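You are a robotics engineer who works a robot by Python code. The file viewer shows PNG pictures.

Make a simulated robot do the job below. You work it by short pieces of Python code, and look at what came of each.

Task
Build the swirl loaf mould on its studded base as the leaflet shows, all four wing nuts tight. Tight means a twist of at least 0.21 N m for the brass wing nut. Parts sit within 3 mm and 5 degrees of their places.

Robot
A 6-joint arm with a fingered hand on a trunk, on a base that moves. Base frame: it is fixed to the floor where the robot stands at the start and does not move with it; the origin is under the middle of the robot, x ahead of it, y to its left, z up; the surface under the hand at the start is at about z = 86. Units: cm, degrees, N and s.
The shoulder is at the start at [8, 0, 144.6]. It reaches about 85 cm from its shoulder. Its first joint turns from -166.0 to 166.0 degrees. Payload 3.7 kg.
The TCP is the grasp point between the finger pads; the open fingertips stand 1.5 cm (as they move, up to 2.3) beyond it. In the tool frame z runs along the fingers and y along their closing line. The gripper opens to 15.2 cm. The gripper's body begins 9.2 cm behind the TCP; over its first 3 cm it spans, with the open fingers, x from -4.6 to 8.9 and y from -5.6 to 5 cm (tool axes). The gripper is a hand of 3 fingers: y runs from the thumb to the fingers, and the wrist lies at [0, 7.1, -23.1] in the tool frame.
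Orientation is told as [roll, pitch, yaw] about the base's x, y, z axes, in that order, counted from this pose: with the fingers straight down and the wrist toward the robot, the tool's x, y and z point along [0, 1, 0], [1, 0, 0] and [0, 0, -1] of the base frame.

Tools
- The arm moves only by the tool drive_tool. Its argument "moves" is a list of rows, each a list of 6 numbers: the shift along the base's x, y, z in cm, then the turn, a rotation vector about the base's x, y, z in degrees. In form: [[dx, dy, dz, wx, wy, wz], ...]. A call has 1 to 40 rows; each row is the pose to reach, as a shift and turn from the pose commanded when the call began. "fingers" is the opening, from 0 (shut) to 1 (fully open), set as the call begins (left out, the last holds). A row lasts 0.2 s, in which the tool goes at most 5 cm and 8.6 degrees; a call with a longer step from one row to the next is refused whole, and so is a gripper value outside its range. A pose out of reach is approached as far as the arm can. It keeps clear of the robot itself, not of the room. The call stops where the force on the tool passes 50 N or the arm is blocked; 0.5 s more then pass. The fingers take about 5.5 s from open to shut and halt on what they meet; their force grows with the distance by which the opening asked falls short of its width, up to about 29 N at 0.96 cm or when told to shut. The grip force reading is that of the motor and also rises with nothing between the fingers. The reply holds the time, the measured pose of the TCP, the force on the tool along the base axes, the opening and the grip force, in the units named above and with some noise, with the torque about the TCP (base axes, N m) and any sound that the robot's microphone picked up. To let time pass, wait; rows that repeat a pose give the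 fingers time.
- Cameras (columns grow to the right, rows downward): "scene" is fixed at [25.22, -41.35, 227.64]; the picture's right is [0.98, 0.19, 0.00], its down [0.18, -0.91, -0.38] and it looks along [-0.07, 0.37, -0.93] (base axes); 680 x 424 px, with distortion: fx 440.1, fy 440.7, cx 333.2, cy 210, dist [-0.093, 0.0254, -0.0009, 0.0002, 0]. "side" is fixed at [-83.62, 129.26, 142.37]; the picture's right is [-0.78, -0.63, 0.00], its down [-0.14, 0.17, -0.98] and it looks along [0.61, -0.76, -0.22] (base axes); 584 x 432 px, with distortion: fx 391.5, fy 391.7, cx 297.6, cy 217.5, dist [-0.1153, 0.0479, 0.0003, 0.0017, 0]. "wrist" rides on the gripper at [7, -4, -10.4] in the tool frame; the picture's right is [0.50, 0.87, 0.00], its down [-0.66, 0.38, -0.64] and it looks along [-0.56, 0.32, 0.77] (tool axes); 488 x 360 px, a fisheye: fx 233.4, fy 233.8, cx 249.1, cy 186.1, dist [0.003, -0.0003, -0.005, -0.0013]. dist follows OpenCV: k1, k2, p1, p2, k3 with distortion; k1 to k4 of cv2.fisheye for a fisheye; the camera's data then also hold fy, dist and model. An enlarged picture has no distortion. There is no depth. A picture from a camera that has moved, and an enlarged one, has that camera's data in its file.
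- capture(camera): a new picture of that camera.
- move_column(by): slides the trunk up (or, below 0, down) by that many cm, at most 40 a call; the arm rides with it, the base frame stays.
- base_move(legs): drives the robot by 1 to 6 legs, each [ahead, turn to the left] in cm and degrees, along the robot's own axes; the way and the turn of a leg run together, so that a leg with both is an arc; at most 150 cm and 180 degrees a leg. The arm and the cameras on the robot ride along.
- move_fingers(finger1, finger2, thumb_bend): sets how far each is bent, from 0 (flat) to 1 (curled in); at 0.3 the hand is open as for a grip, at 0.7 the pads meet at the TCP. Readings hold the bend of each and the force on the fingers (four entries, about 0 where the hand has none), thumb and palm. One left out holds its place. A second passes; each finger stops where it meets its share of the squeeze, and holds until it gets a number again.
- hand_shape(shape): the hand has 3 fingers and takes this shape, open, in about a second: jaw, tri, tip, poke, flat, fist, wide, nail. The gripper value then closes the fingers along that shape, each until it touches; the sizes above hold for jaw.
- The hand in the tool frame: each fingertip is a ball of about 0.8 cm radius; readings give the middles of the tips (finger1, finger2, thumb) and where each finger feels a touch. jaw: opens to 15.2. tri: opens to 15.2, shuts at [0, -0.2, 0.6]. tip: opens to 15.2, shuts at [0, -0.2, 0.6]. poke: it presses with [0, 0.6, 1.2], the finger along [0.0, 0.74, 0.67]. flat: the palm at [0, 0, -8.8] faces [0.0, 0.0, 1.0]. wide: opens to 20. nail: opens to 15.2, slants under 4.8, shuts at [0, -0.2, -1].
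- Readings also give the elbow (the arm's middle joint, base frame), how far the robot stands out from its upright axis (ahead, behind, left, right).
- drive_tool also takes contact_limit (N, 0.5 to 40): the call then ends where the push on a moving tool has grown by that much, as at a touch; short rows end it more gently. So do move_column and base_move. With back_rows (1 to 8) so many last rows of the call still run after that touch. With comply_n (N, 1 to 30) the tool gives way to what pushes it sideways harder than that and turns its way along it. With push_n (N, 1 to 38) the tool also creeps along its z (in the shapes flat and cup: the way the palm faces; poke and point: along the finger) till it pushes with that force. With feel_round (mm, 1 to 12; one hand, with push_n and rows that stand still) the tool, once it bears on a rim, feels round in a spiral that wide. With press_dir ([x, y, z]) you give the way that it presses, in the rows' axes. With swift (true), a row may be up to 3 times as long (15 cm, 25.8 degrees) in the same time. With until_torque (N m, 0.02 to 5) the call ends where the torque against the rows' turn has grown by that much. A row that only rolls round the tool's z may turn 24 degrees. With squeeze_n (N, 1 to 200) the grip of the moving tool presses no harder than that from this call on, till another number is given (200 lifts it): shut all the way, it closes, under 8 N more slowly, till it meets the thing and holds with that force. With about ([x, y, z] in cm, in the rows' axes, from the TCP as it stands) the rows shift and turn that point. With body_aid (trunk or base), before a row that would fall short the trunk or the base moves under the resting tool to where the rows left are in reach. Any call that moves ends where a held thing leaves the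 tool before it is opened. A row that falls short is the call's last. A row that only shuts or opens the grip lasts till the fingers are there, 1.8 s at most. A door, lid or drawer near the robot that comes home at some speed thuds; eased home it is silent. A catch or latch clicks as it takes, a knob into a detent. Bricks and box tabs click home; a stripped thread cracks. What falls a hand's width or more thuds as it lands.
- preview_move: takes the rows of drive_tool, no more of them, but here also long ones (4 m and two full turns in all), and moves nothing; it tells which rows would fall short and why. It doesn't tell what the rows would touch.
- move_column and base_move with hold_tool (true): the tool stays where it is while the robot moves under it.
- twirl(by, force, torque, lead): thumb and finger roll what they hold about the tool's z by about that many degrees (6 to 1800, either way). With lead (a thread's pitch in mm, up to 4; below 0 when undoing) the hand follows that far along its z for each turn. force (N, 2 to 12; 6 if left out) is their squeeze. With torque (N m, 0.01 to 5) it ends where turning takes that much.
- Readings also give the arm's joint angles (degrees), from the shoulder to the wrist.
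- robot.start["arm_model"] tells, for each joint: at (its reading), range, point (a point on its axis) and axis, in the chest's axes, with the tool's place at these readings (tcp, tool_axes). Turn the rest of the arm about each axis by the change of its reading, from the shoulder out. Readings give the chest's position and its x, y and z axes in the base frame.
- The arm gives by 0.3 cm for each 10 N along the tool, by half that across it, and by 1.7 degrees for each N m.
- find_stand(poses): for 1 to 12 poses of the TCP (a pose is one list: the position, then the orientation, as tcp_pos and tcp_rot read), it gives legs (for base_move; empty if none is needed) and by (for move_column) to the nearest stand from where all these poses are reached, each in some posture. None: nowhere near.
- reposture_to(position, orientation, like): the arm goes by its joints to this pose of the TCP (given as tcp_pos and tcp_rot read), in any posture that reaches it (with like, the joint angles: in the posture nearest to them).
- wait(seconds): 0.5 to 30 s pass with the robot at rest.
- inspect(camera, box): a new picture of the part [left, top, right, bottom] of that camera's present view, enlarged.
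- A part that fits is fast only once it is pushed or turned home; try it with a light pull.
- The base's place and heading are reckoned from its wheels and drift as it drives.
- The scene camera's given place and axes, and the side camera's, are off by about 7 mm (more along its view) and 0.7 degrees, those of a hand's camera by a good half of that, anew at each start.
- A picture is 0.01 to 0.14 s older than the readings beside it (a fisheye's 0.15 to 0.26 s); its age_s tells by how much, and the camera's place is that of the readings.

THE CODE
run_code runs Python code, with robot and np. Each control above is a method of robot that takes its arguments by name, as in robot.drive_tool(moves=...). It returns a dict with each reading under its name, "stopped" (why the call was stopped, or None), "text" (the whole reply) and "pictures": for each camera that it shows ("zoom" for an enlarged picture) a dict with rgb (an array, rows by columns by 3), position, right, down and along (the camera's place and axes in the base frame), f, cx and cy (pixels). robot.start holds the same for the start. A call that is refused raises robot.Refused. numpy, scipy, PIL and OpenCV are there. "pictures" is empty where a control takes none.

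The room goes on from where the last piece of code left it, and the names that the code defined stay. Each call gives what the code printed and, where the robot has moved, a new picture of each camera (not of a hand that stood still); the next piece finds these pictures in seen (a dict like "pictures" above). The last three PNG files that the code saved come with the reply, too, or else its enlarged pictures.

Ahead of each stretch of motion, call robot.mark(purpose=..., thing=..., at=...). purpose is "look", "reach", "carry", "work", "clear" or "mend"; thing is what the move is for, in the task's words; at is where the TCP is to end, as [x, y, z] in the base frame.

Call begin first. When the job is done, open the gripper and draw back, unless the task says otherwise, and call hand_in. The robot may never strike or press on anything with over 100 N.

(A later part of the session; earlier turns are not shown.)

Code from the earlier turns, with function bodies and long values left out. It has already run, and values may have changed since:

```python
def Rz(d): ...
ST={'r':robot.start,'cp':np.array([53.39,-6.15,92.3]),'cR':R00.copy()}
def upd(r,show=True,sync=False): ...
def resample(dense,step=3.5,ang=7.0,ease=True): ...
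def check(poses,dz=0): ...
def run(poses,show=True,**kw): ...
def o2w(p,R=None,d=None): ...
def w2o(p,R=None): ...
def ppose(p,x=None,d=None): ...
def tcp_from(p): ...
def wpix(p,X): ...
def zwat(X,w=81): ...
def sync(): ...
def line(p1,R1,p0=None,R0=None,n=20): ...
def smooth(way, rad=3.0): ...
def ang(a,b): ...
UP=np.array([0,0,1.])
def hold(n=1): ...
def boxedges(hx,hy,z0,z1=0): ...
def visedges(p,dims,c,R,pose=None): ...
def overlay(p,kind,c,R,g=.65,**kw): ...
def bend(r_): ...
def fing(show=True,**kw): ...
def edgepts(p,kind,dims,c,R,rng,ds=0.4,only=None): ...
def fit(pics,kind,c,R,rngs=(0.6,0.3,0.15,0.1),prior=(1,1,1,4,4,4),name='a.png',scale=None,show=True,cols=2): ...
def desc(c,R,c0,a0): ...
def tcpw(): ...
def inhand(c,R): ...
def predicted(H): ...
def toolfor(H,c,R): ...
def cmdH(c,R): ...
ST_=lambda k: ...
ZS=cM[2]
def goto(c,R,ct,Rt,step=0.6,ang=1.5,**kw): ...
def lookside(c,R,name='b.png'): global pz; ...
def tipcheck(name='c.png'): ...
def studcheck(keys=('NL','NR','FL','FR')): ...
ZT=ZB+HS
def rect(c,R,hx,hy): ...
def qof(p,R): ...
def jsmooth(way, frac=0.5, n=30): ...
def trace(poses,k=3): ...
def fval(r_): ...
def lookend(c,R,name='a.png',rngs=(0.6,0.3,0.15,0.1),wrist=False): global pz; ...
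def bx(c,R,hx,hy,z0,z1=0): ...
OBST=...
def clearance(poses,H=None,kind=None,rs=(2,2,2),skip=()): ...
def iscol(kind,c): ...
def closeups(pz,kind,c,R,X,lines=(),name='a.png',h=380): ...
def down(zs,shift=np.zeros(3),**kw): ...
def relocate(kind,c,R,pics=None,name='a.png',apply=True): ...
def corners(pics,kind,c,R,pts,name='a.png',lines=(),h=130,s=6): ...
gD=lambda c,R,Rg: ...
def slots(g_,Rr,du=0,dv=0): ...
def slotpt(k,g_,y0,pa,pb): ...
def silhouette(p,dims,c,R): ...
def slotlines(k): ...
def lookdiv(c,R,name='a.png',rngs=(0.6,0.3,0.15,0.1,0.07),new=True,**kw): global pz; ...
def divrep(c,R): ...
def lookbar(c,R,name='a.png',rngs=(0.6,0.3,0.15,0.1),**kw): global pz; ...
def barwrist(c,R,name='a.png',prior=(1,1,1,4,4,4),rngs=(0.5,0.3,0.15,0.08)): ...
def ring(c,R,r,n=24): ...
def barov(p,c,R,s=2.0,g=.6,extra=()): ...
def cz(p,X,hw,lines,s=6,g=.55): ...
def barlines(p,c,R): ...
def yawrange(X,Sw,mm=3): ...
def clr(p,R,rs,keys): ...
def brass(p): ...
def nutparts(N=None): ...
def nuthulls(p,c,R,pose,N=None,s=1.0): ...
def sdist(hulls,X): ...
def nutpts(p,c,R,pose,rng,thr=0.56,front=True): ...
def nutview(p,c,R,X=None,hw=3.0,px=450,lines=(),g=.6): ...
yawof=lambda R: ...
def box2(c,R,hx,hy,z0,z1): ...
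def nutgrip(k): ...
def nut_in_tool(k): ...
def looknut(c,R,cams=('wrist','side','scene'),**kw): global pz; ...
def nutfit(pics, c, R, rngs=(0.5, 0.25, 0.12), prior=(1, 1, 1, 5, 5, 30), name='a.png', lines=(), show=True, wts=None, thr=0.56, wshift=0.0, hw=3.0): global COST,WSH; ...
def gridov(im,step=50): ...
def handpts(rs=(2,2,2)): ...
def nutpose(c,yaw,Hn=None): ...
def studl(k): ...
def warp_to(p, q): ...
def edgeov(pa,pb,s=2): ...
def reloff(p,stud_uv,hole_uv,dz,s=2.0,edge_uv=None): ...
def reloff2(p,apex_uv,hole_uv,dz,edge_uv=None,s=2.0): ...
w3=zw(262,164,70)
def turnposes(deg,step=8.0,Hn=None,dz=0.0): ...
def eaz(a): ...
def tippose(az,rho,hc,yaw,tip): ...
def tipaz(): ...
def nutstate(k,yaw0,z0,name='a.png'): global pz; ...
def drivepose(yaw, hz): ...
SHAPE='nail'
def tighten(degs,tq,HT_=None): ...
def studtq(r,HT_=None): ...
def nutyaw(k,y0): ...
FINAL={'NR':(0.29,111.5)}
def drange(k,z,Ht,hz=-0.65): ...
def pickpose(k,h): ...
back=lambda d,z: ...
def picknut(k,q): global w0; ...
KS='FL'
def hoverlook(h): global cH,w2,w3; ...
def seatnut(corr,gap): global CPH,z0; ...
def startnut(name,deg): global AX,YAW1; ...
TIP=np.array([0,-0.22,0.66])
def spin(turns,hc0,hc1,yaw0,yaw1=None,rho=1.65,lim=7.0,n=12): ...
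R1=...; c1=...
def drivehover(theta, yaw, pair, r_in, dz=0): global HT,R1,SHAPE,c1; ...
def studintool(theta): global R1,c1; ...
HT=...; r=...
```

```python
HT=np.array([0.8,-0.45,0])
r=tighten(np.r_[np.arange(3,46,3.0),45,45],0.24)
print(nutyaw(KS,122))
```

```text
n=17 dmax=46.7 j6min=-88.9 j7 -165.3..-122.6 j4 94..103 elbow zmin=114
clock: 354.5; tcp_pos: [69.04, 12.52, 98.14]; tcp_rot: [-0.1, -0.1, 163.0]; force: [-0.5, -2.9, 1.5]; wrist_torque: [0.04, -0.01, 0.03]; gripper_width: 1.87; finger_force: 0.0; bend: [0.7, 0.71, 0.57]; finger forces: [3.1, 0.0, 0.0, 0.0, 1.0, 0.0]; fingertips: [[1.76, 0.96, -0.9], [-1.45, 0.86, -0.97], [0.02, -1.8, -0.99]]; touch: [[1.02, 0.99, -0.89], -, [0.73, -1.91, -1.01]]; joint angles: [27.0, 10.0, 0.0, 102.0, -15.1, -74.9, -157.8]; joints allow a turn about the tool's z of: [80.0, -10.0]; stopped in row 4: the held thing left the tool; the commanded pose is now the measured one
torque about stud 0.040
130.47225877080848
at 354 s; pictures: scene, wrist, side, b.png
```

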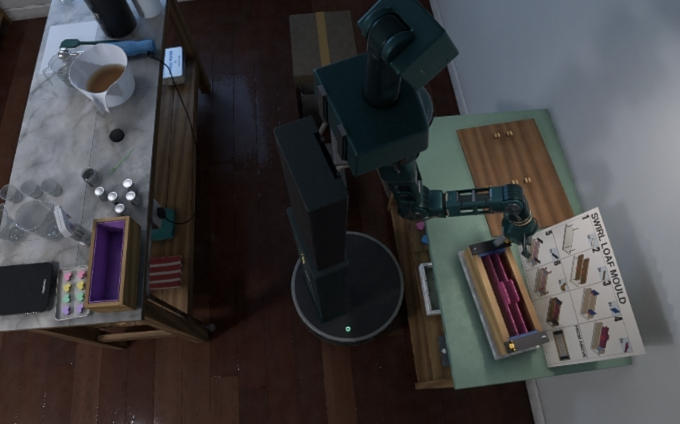

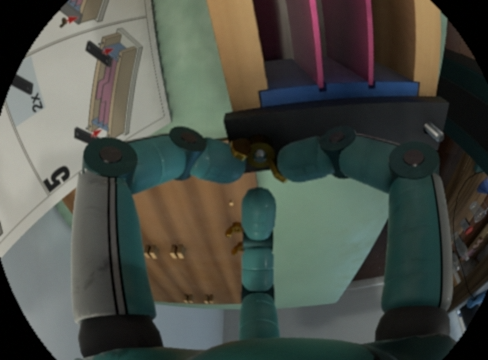

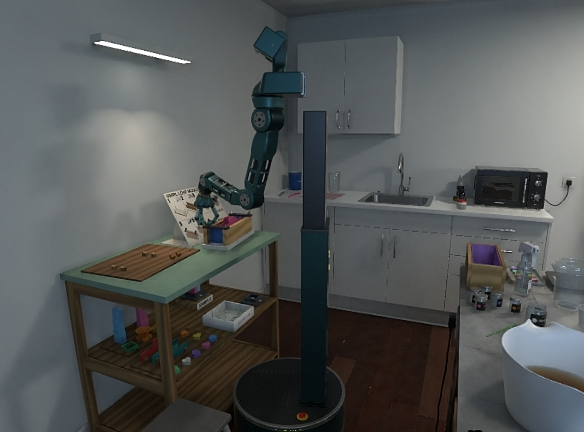

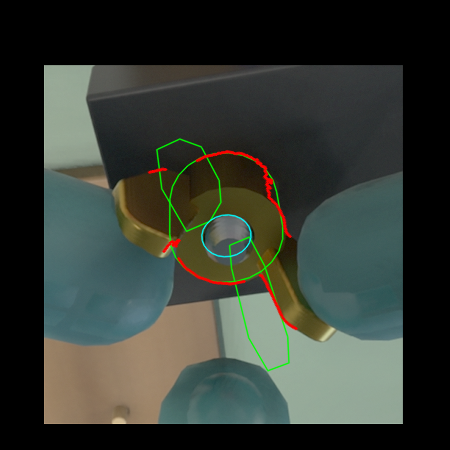

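```python
q=studintool(160)
HT=np.array([0.87,-0.47,0])
r=tighten([3,6,9,12,15,18,18,18],0.24)
q=studintool(146)
```

```text
FL n 62 nut-studtop [-0.04  0.01 -1.07] yaw 158.2
['wrist:235 med0.013'] [0. 0. 0.]
nut in tool [ 0.74 -0.43  0.6 ] 161.33534931483254 want [ 0.8  -0.45  0.  ]
n=8 dmax=44.9 j6min=-81.3 j7 -154.2..-138.7 j4 99..102 elbow zmin=115
clock: 356.3; tcp_pos: [69.37, 12.5, 98.01]; tcp_rot: [0.1, 0.3, 145.3]; force: [-1.3, -2.6, -0.9]; mean force: [-1.12, -2.54, 0.14]; wrist_torque: [-0.01, 0.01, 0.17]; gripper_width: 1.87; finger_force: 0.1; bend: [0.7, 0.71, 0.57]; finger forces: [7.0, 0.0, 0.0, 0.0, 4.1, 0.0]; fingertips: [[1.65, 0.84, -0.82], [-1.45, 0.86, -0.97], [0.02, -1.8, -0.99]]; touch: [[1.03, 0.87, -0.93], -, [0.68, -1.98, -1.04]]; joint angles: [24.0, 12.3, 0.0, 98.8, -27.0, -80.9, -139.1]; joints allow a turn about the tool's z of: [60.0, -30.0]
torque about stud 0.178
FL n 95 nut-studtop [-0.02  0.02 -1.07] yaw 145.1
['wrist:295 med0.010'] [0. 0. 0.]
nut in tool [ 0.74 -0.44  0.61] 146.5669090983312 want [ 0.87 -0.47  0.  ]
at 356 s; pictures: scene, wrist, side, a.png, b.png
```

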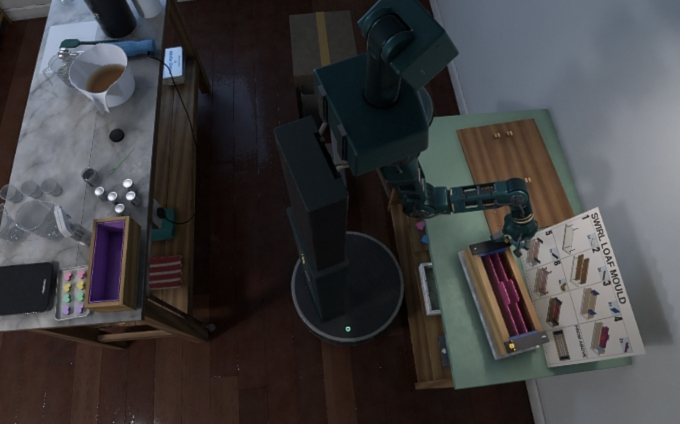

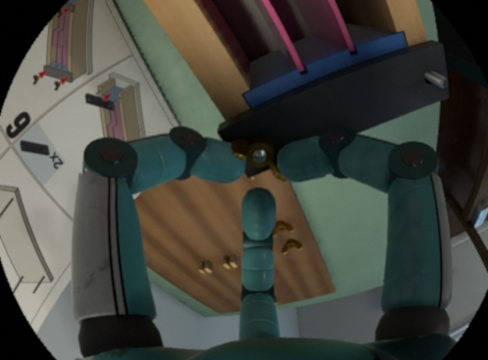

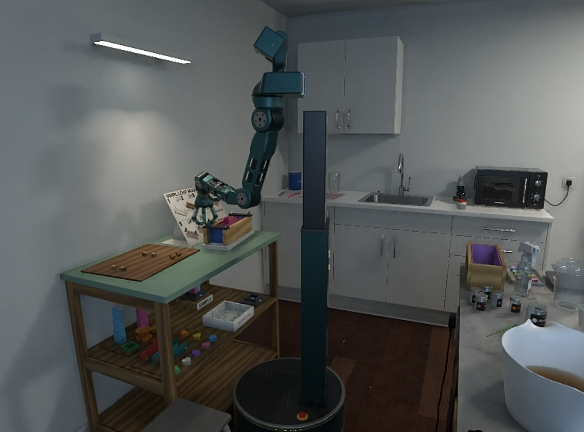

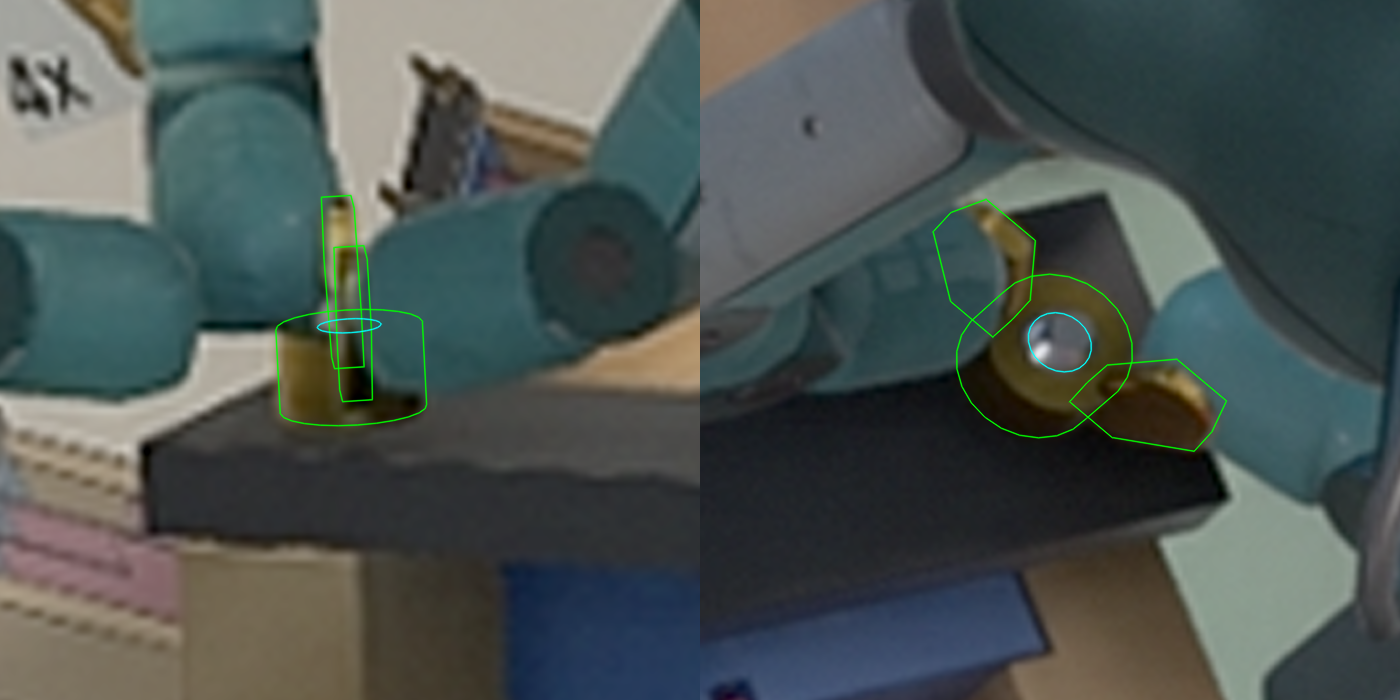

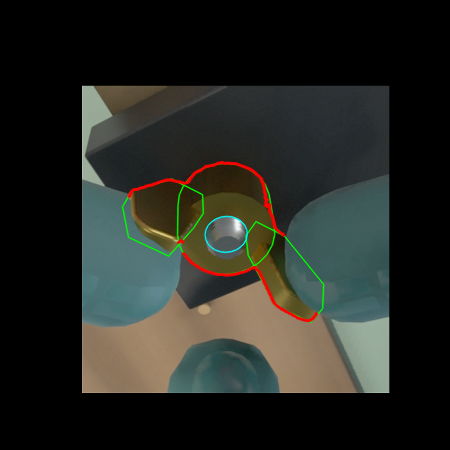

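```python
r=tighten([3,6,9,12,15,18,21,24,27,29.5,32,32,32],0.18)
q=studintool(115)
```

```text
n=13 dmax=48.1 j6min=-96.8 j7 -135.8..-110.1 j4 89..98 elbow zmin=115
clock: 361.0; tcp_pos: [69.87, 12.33, 98.02]; tcp_rot: [0.1, 0.3, 113.5]; force: [-3.1, -0.5, -0.5]; mean force: [-3.29, -0.63, -0.67]; wrist_torque: [-0.04, -0.02, 0.32]; gripper_width: 1.91; finger_force: 0.1; bend: [0.71, 0.71, 0.57]; finger forces: [13.4, 0.0, 0.0, 0.1, 9.8, 0.0]; fingertips: [[1.66, 0.95, -1.0], [-1.45, 0.86, -0.97], [0.02, -1.8, -0.99]]; touch: [[1.05, 0.96, -0.74], -, [0.58, -1.93, -1.07]]; joint angles: [21.6, 18.7, 0.0, 89.1, -39.5, -96.2, -110.6]; joints allow a turn about the tool's z of: [30.0, -60.0]
torque about stud 0.342
FL n 6 nut-studtop [ 0.   -0.   -1.11] yaw 117.2
['wrist:288 med0.010'] [0. 0. 0.]
nut in tool [ 0.7  -0.47  0.56] 116.30045560420655 want [ 0.87 -0.47  0.  ]
at 361 s; pictures: scene, wrist, side, a.png, b.png
```

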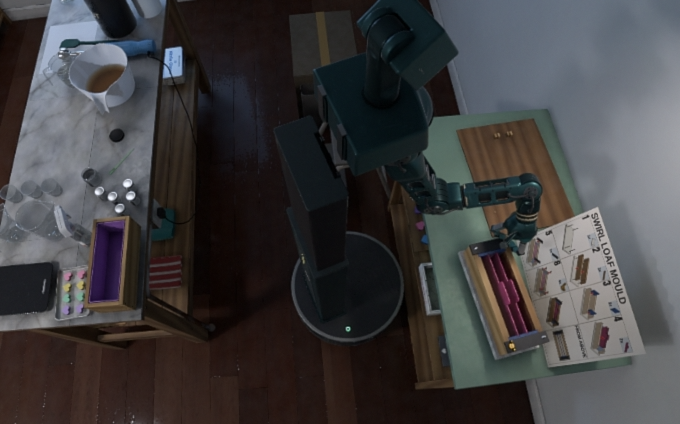

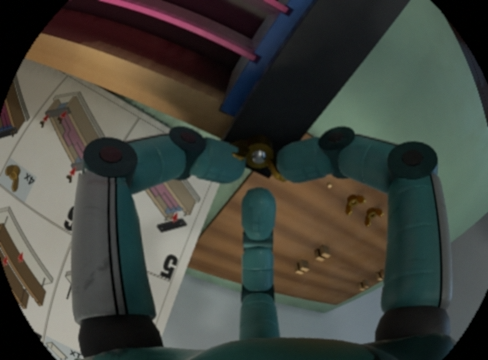

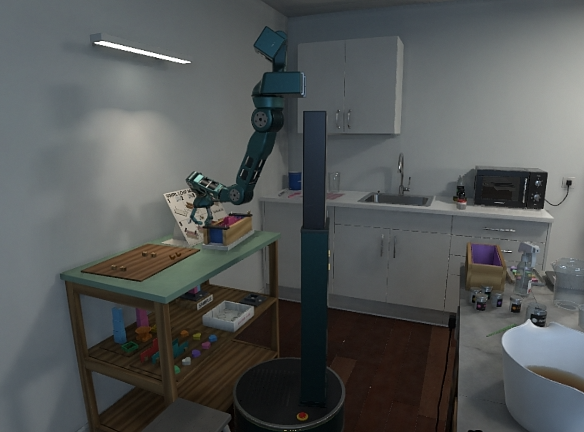

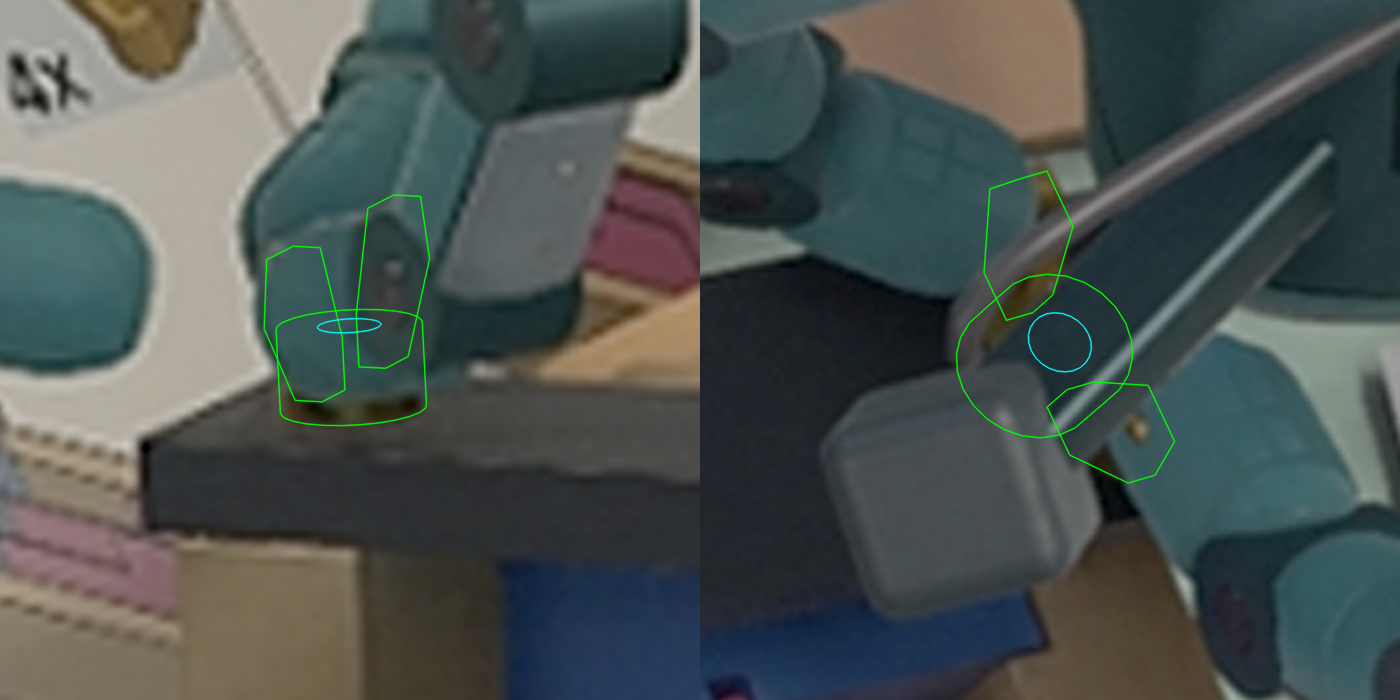

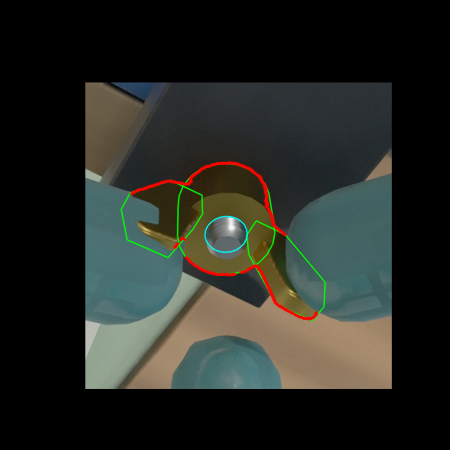

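```python
FINAL['FL']=(0.33,116.3);OBST['nFL']=box2(ST_('FL'),Rz(116),1.6,0.7,ZT+1,ZT+2.9)
def leaveposes(way,rad):
    p0,R0=ST['cp'].copy(),ST['cR'].copy();ab_=R0@HT
    back=lambda d,z:(p0+ab_-Rz(d)@ab_+z*UP,Rz(d)@R0)
    poses=[back(5,0),back(10,0.3),back(12,1.3)]
    ST['cp'],ST['cR']=poses[-1]
    poses+=resample(smooth([back(12,3.8)]+way,rad=[1.2]+rad),3.0,7)
    ST['cp'],ST['cR']=p0,R0;return poses
hov=pickpose(2,2.6)
poses=leaveposes([(np.r_[hov[0][:2]+[0.8,-3.5],99.0],hov[1]),hov],[5])
assert check(poses);clearance(poses[3:],rs=(2.25,)*3,skip=('FL',))
robot.mark(purpose='reach',thing='third wing nut',at=[float(x) for x in pickpose(2,0)[0]])
r=run(poses,fingers=fval(2.25),squeeze_n=8)
q=nut_in_tool(2)
studcheck(('FR','NL'));c1,R1=nutstate('FL',[116],-1.12,name='b.png')
```

```text
n=14 dmax=57.4 j6min=-106.8 j7 -123.6..-73.3 j4 52..98 elbow zmin=116
clearance {'sF': (4.11, 0), 'endL': (4.42, 0), 'bar1': (3.12, 0), 'nFL': (1.3, 0), 'table': (2.39, 10), 'nut1': (2.51, 10), 'nut2': (1.14, 10), 'hub2': (1.98, 10), 'hub1': (2.9, 10)}
clock: 364.3; tcp_pos: [66.76, 30.78, 89.22]; tcp_rot: [0.2, 0.2, 111.2]; force: [-0.1, 0.4, 0.5]; wrist_torque: [-0.01, 0.03, 0.01]; gripper_width: 2.81; finger_force: 0.1; bend: [0.69, 0.68, 0.54]; finger forces: [0.1, 0.0, 0.1, 0.0, 0.1, 0.0]; fingertips: [[1.94, 1.12, -1.0], [-2.01, 1.11, -1.04], [-0.03, -2.3, -1.04]]; joint angles: [-2.9, 29.8, 0.0, 51.4, -38.6, -92.8, -73.0]; joints allow a turn about the tool's z of: [40.0, -90.0]
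err to goal [ 0.02 -0.    0.02] [-0.26  0.11  0.05]
['wrist:205 med0.007'] [0. 0. 0.]
nut in tool [-0.11 -0.27  2.51] 21.282442045365464
FR [-0.08  0.05 -0.  ]; NL [-0.02  0.06 -0.01]; 
FL n 156 nut-studtop [-0.03  0.03 -1.05] yaw 117.8
at 364 s; pictures: scene, wrist, side, a.png, b.png
```

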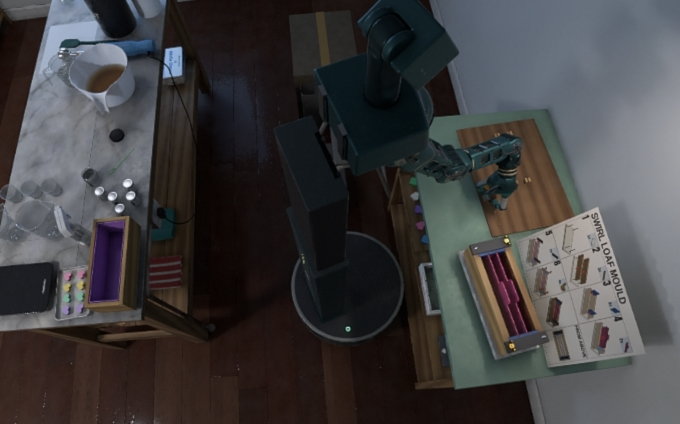

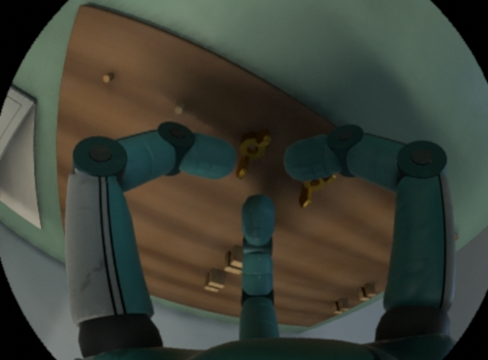

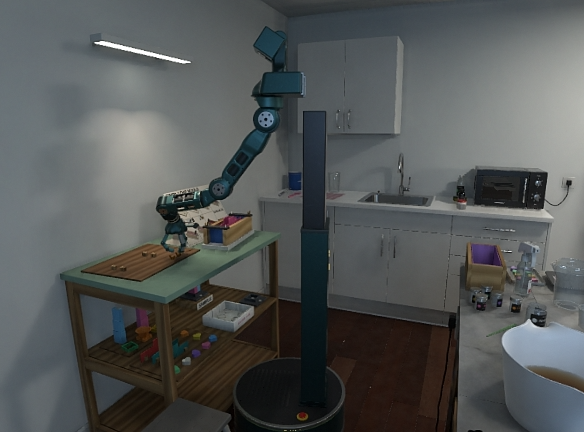

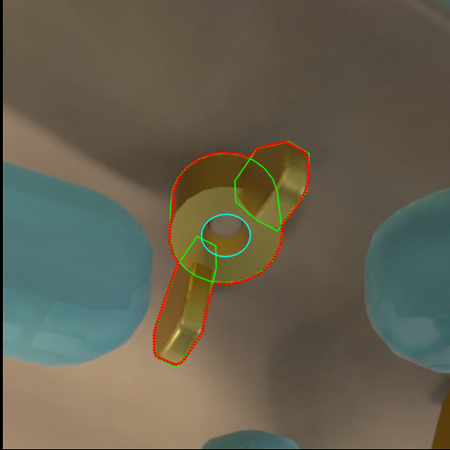

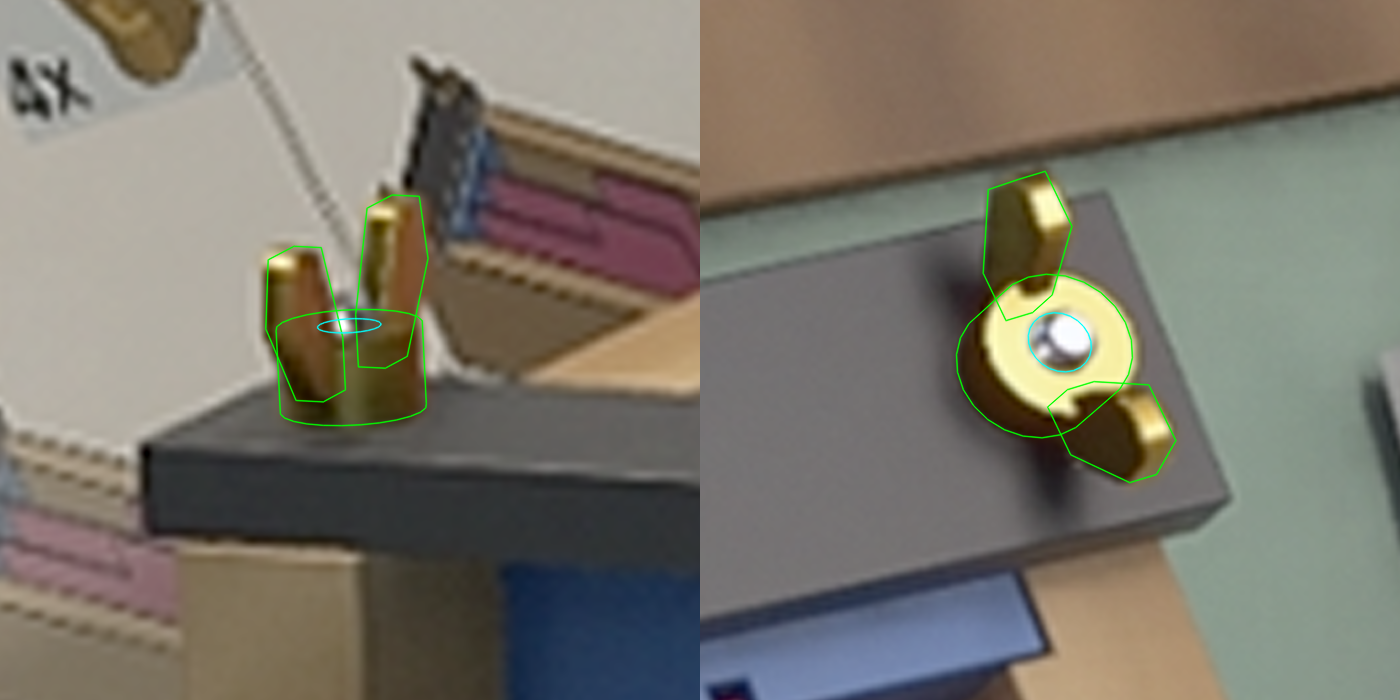

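```python
ok=picknut(2,q)
```

```text
n=9 dmax=59.3 j6min=-91.4 j7 -72.2..-67.0 j4 38..50 elbow zmin=120
clock: 366.4; tcp_pos: [67.07, 30.67, 86.62]; tcp_rot: [0.1, 0.1, 111.2]; force: [-0.1, 0.2, 1.4]; wrist_torque: [0.01, 0.02, 0.0]; gripper_width: 2.82; finger_force: 0.1; bend: [0.69, 0.68, 0.54]; finger forces: [0.0, 0.7, 0.0, 0.1, 0.3, 0.1]; fingertips: [[1.94, 1.12, -1.0], [-1.94, 1.09, -0.96], [-0.03, -2.3, -1.04]]; touch: [-, [-1.94, 1.18, -0.28], [-0.02, -2.29, -0.17]]; joint angles: [-2.7, 32.9, 0.0, 39.8, -38.7, -86.0, -67.9]; joints allow a turn about the tool's z of: [20.0, -90.0]; stopped in row 7: the force on the tool changed by as much as was asked; the commanded pose now lies on the row's line, as far along as the tool got
err to goal [ 0.19 -0.03  0.44] [-0.13  0.06  0.05]
['wrist:223 med0.009'] [0. 0. 0.]
nut in tool [ 0.16 -0.24 -0.23] 21.209084220078996
clock: 368.3; tcp_pos: [67.06, 30.65, 86.58]; tcp_rot: [0.2, 0.1, 111.2]; force: [0.1, -0.4, 0.4]; mean force: [0.26, -0.25, 0.5]; wrist_torque: [-0.02, 0.02, 0.01]; gripper_width: 1.29; finger_force: 4.7; bend: [0.73, 0.74, 0.58]; finger forces: [4.3, 2.1, 0.0, 0.1, 5.3, 0.0]; fingertips: [[1.18, 0.7, -1.11], [-0.99, 0.6, -1.21], [-0.02, -1.45, -1.0]]; touch: [[0.95, 0.17, -1.07], [-0.72, 0.17, -1.1], [0.18, -0.87, -1.12]]; joint angles: [-2.6, 32.9, 0.0, 39.6, -38.7, -85.9, -67.8]; joints allow a turn about the tool's z of: [20.0, -90.0]
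err to goal [-0.01 -0.02 -0.04] [-0.04  0.09 -0.  ]
at 368 s; pictures: scene, wrist, side, a.png, b.png
```

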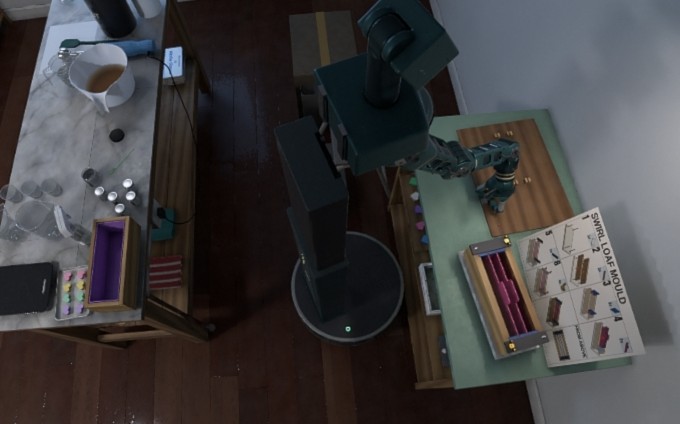

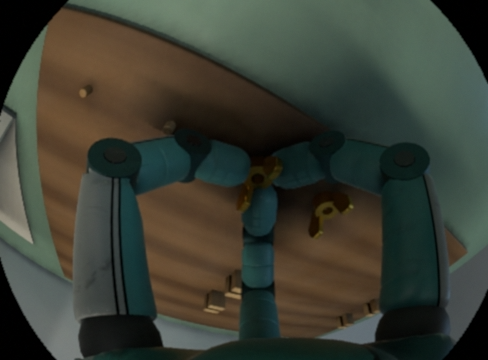

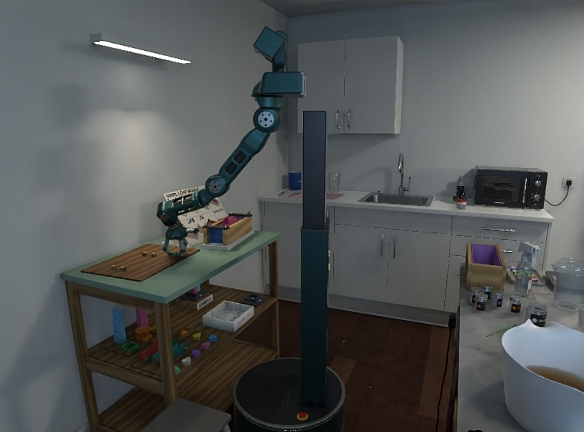

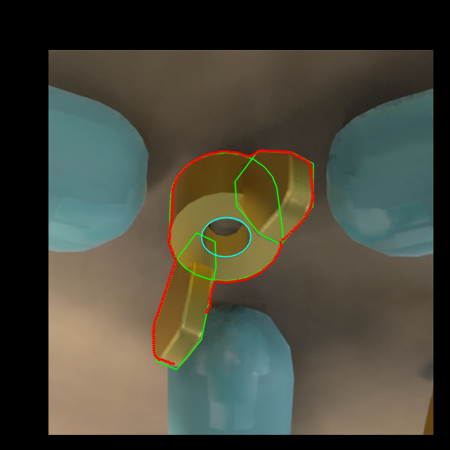

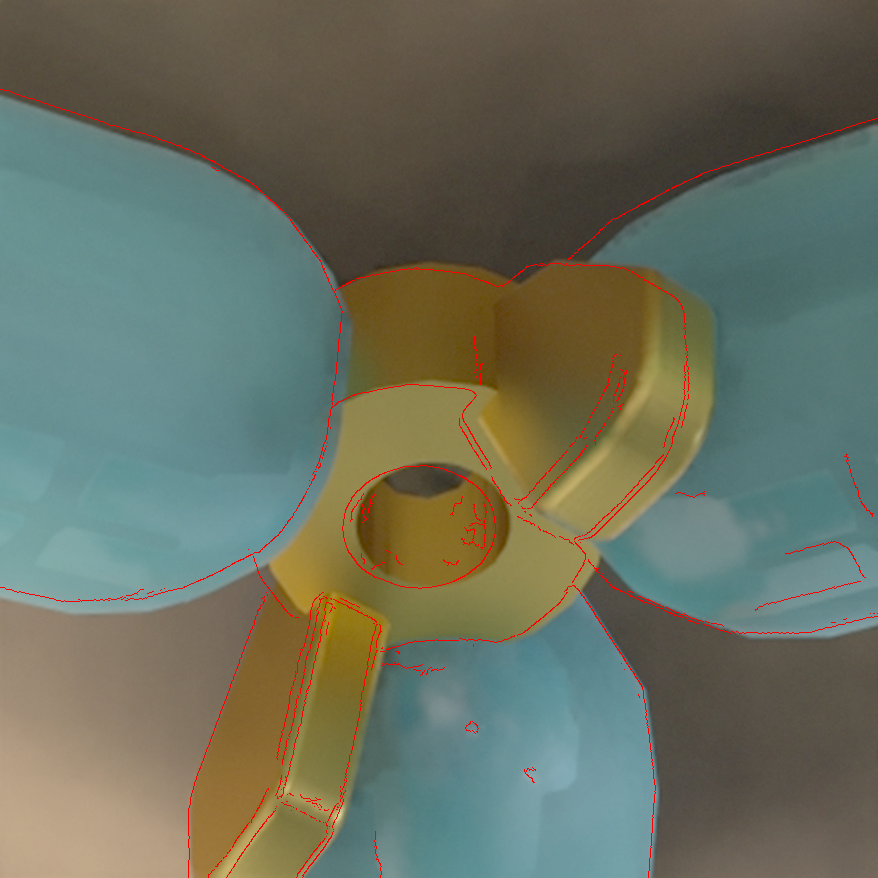

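```python
for k in('nut2','hub2'): OBST.pop(k)
KS='NL';HN=np.array([0.08,-0.2,-0.15]);YAW0=145
robot.mark(purpose='carry',thing='third wing nut',at=[float(x) for x in w2o(ST_(KS)-0.9*UP)])
def liftposes(way,rad,step=2.8):
    p0,R0=ST['cp'].copy(),ST['cR'].copy();poses=[(p0+z*UP,R0) for z in(0.3,0.7,1.3)]
    ST['cp'],ST['cR']=poses[-1];poses+=resample(smooth(way,rad=rad),step,6);ST['cp'],ST['cR']=p0,R0;return poses
g=nutpose(ST_(KS)+1.55*UP,YAW0)
m1=(np.r_[ST['cp'][:2]*.55+g[0][:2]*.45,102.0],Rz(20)@ST['cR'])
poses=liftposes([(ST['cp']+4*UP,ST['cR']),m1,g],[1.3,5])
assert check(poses);clearance(poses,rs=(1.3,1.3,1.6))
r=run(poses)
hoverlook(1.55)
```

```text
n=17 dmax=59.0 j6min=-102.5 j7 -147.9..-68.5 j4 41..122 elbow zmin=113
clearance {'table': (0.11, 0), 'nut1': (2.14, 0), 'hub1': (2.13, 0), 'nFL': (3.74, 12), 'FL': (4.91, 12), 'bar1': (2.48, 16), 'sN': (3.46, 16), 'NL': (1.59, 15), 'endL': (3.48, 16), 'pN': (4.44, 15)}
clock: 372.2; tcp_pos: [59.48, 7.78, 100.03]; tcp_rot: [0.0, 0.1, 144.7]; force: [0.3, 0.5, 0.0]; wrist_torque: [0.03, 0.02, 0.04]; gripper_width: 1.23; finger_force: 4.1; bend: [0.73, 0.73, 0.59]; finger forces: [4.0, 1.5, 0.1, 0.0, 5.2, 0.0]; fingertips: [[1.24, 0.64, -0.97], [-1.15, 0.59, -1.03], [-0.02, -1.45, -1.0]]; touch: [[0.98, 0.17, -1.07], [-0.91, 0.11, -0.99], [0.14, -0.95, -1.02]]; joint angles: [31.0, -3.3, 0.0, 122.5, -23.1, -85.9, -147.8]; joints allow a turn about the tool's z of: [50.0, -20.0]
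err to goal [-0.12  0.17  0.05] [-0.06 -0.08  0.05]
at 372 s; pictures: scene, wrist, side, a.png, b.png
```

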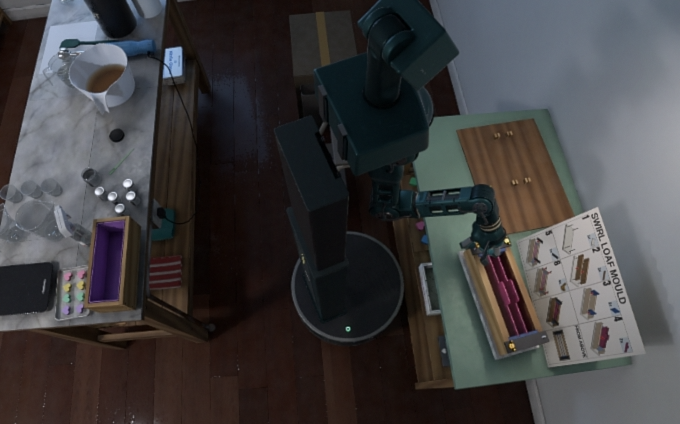

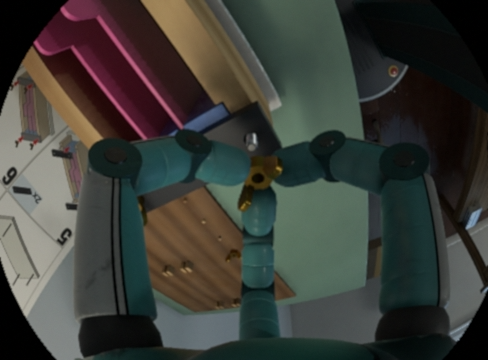

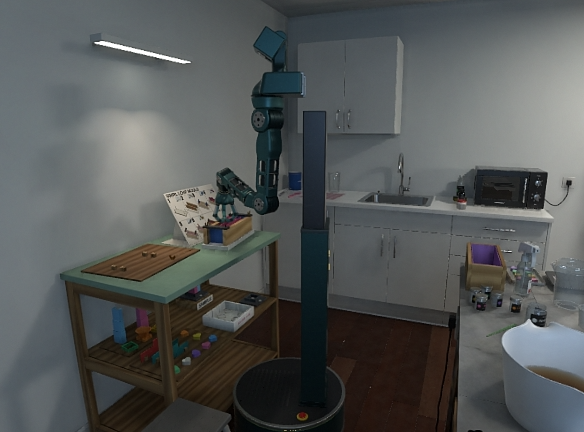

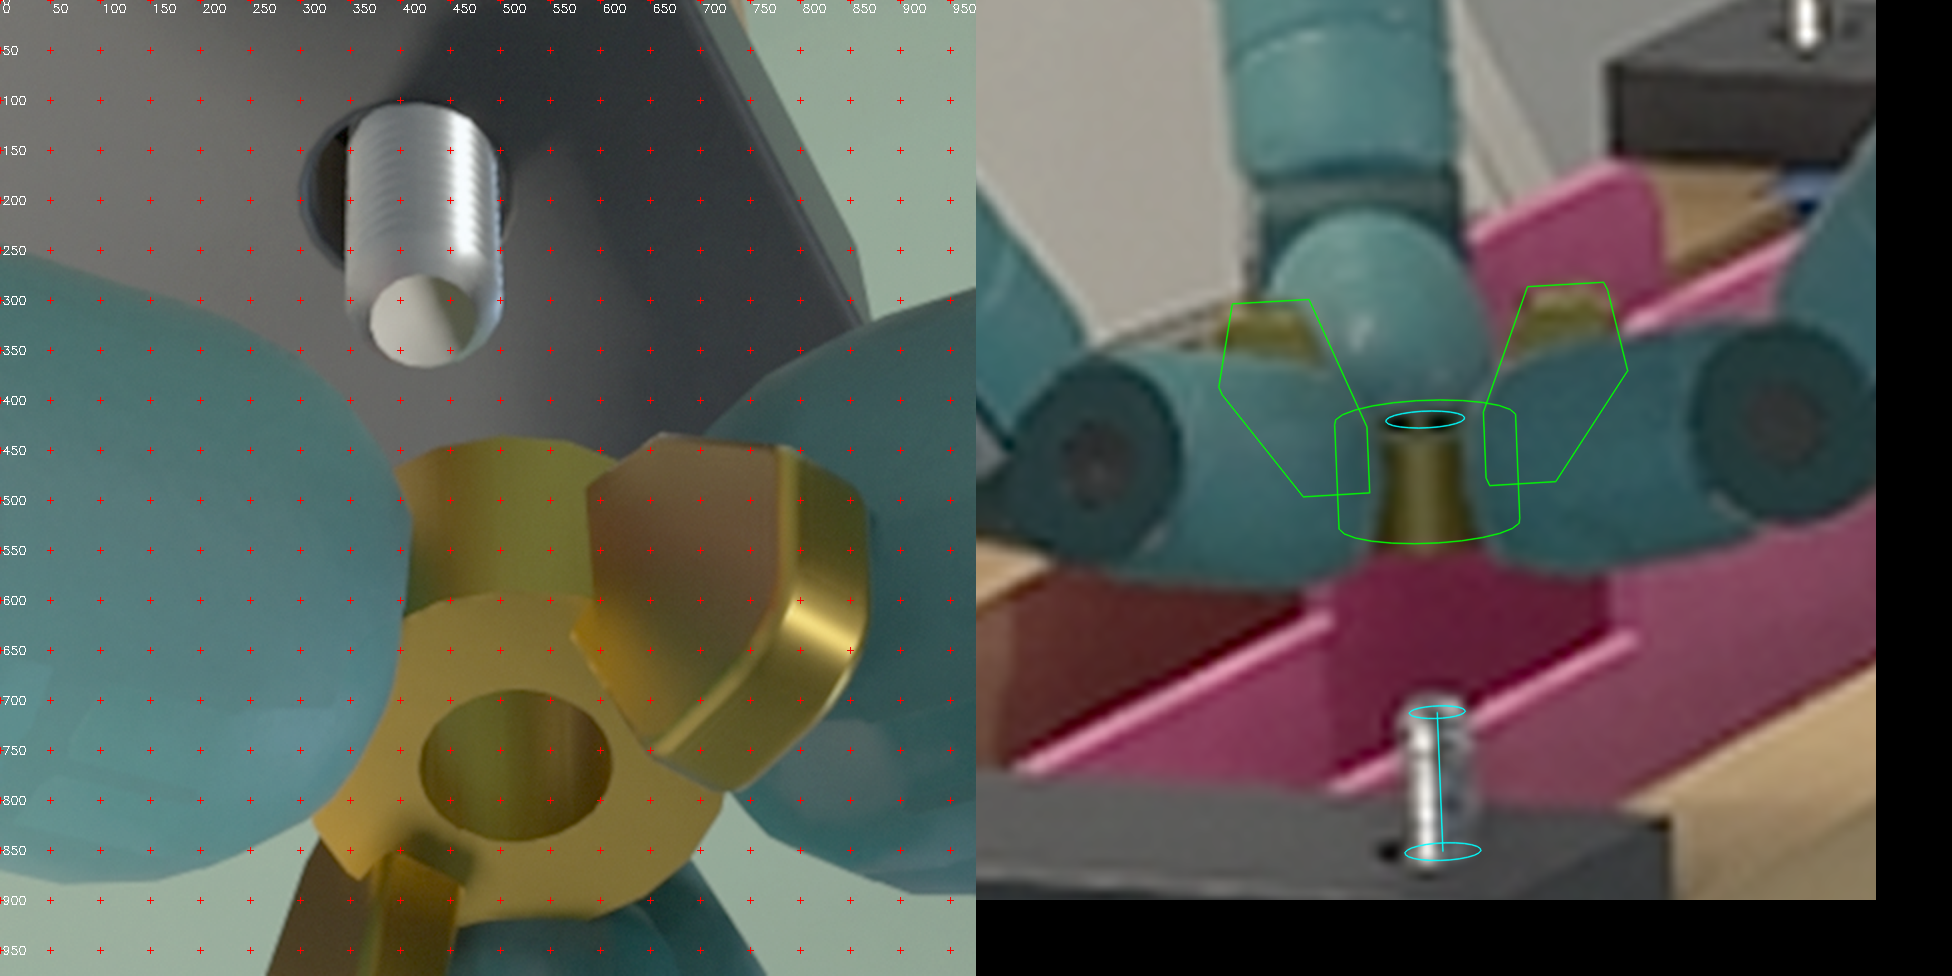

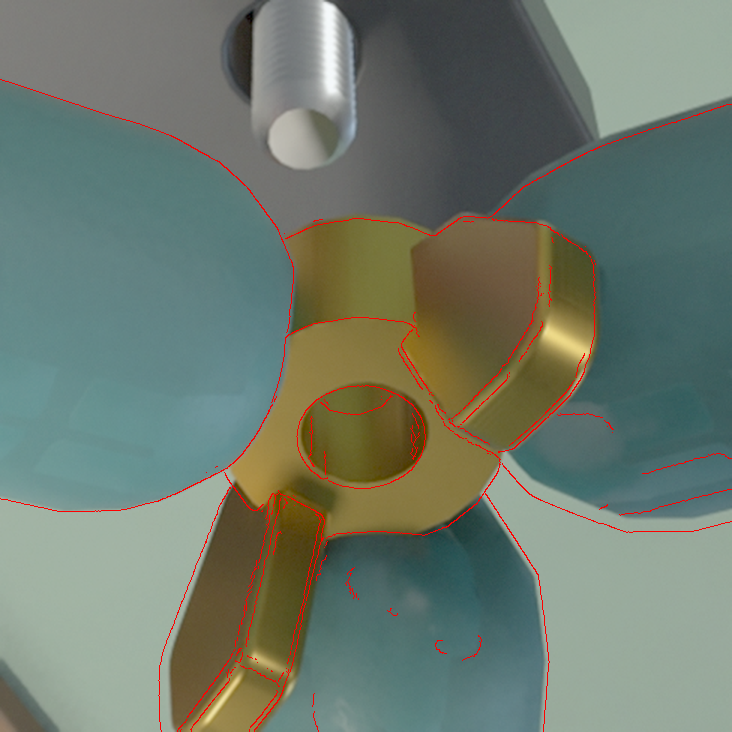

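```python
a,b=reloff(w3,(423,320),(516,765),1.49,edge_uv=(513,436))
corr=np.r_[(a-b)[:2],0]+[0,0.05,0];print(corr)
assert np.linalg.norm(corr)<0.5
r=down([0.45,0.9,1.2],shift=corr)
hoverlook(0.32)
```

```text
stud-model [ 0.16 -0.04  0.03] nut-stud [-0.25  0.36  2.33] side right -0.11174708374598874 along wrist view 0.3474980392589725 [0.04 1.  ]
bottom centre along view 0.29610020841965146
[ 0.25 -0.31  0.  ]
n=3 dmax=36.9 j6min=-84.6 j7 -148.1..-147.4 j4 120..121 elbow zmin=113
clock: 373.3; tcp_pos: [59.68, 7.46, 98.81]; tcp_rot: [0.0, 0.1, 144.7]; force: [-1.0, -0.8, -0.8]; wrist_torque: [0.0, 0.01, 0.02]; gripper_width: 1.29; finger_force: 4.2; bend: [0.73, 0.73, 0.59]; finger forces: [4.0, 1.7, 0.0, 0.0, 5.3, 0.0]; fingertips: [[1.19, 0.73, -1.11], [-1.16, 0.64, -1.07], [-0.02, -1.45, -1.0]]; touch: [[1.0, 0.17, -1.06], [-0.86, -0.06, -1.1], [0.22, -0.88, -0.97]]; joint angles: [31.7, -3.6, 0.0, 120.3, -22.9, -83.3, -147.3]; joints allow a turn about the tool's z of: [50.0, -20.0]
err to goal [-0.17  0.16  0.03] [-0.06 -0.08  0.05]
at 373 s; pictures: scene, wrist, side, a.png, b.png
```

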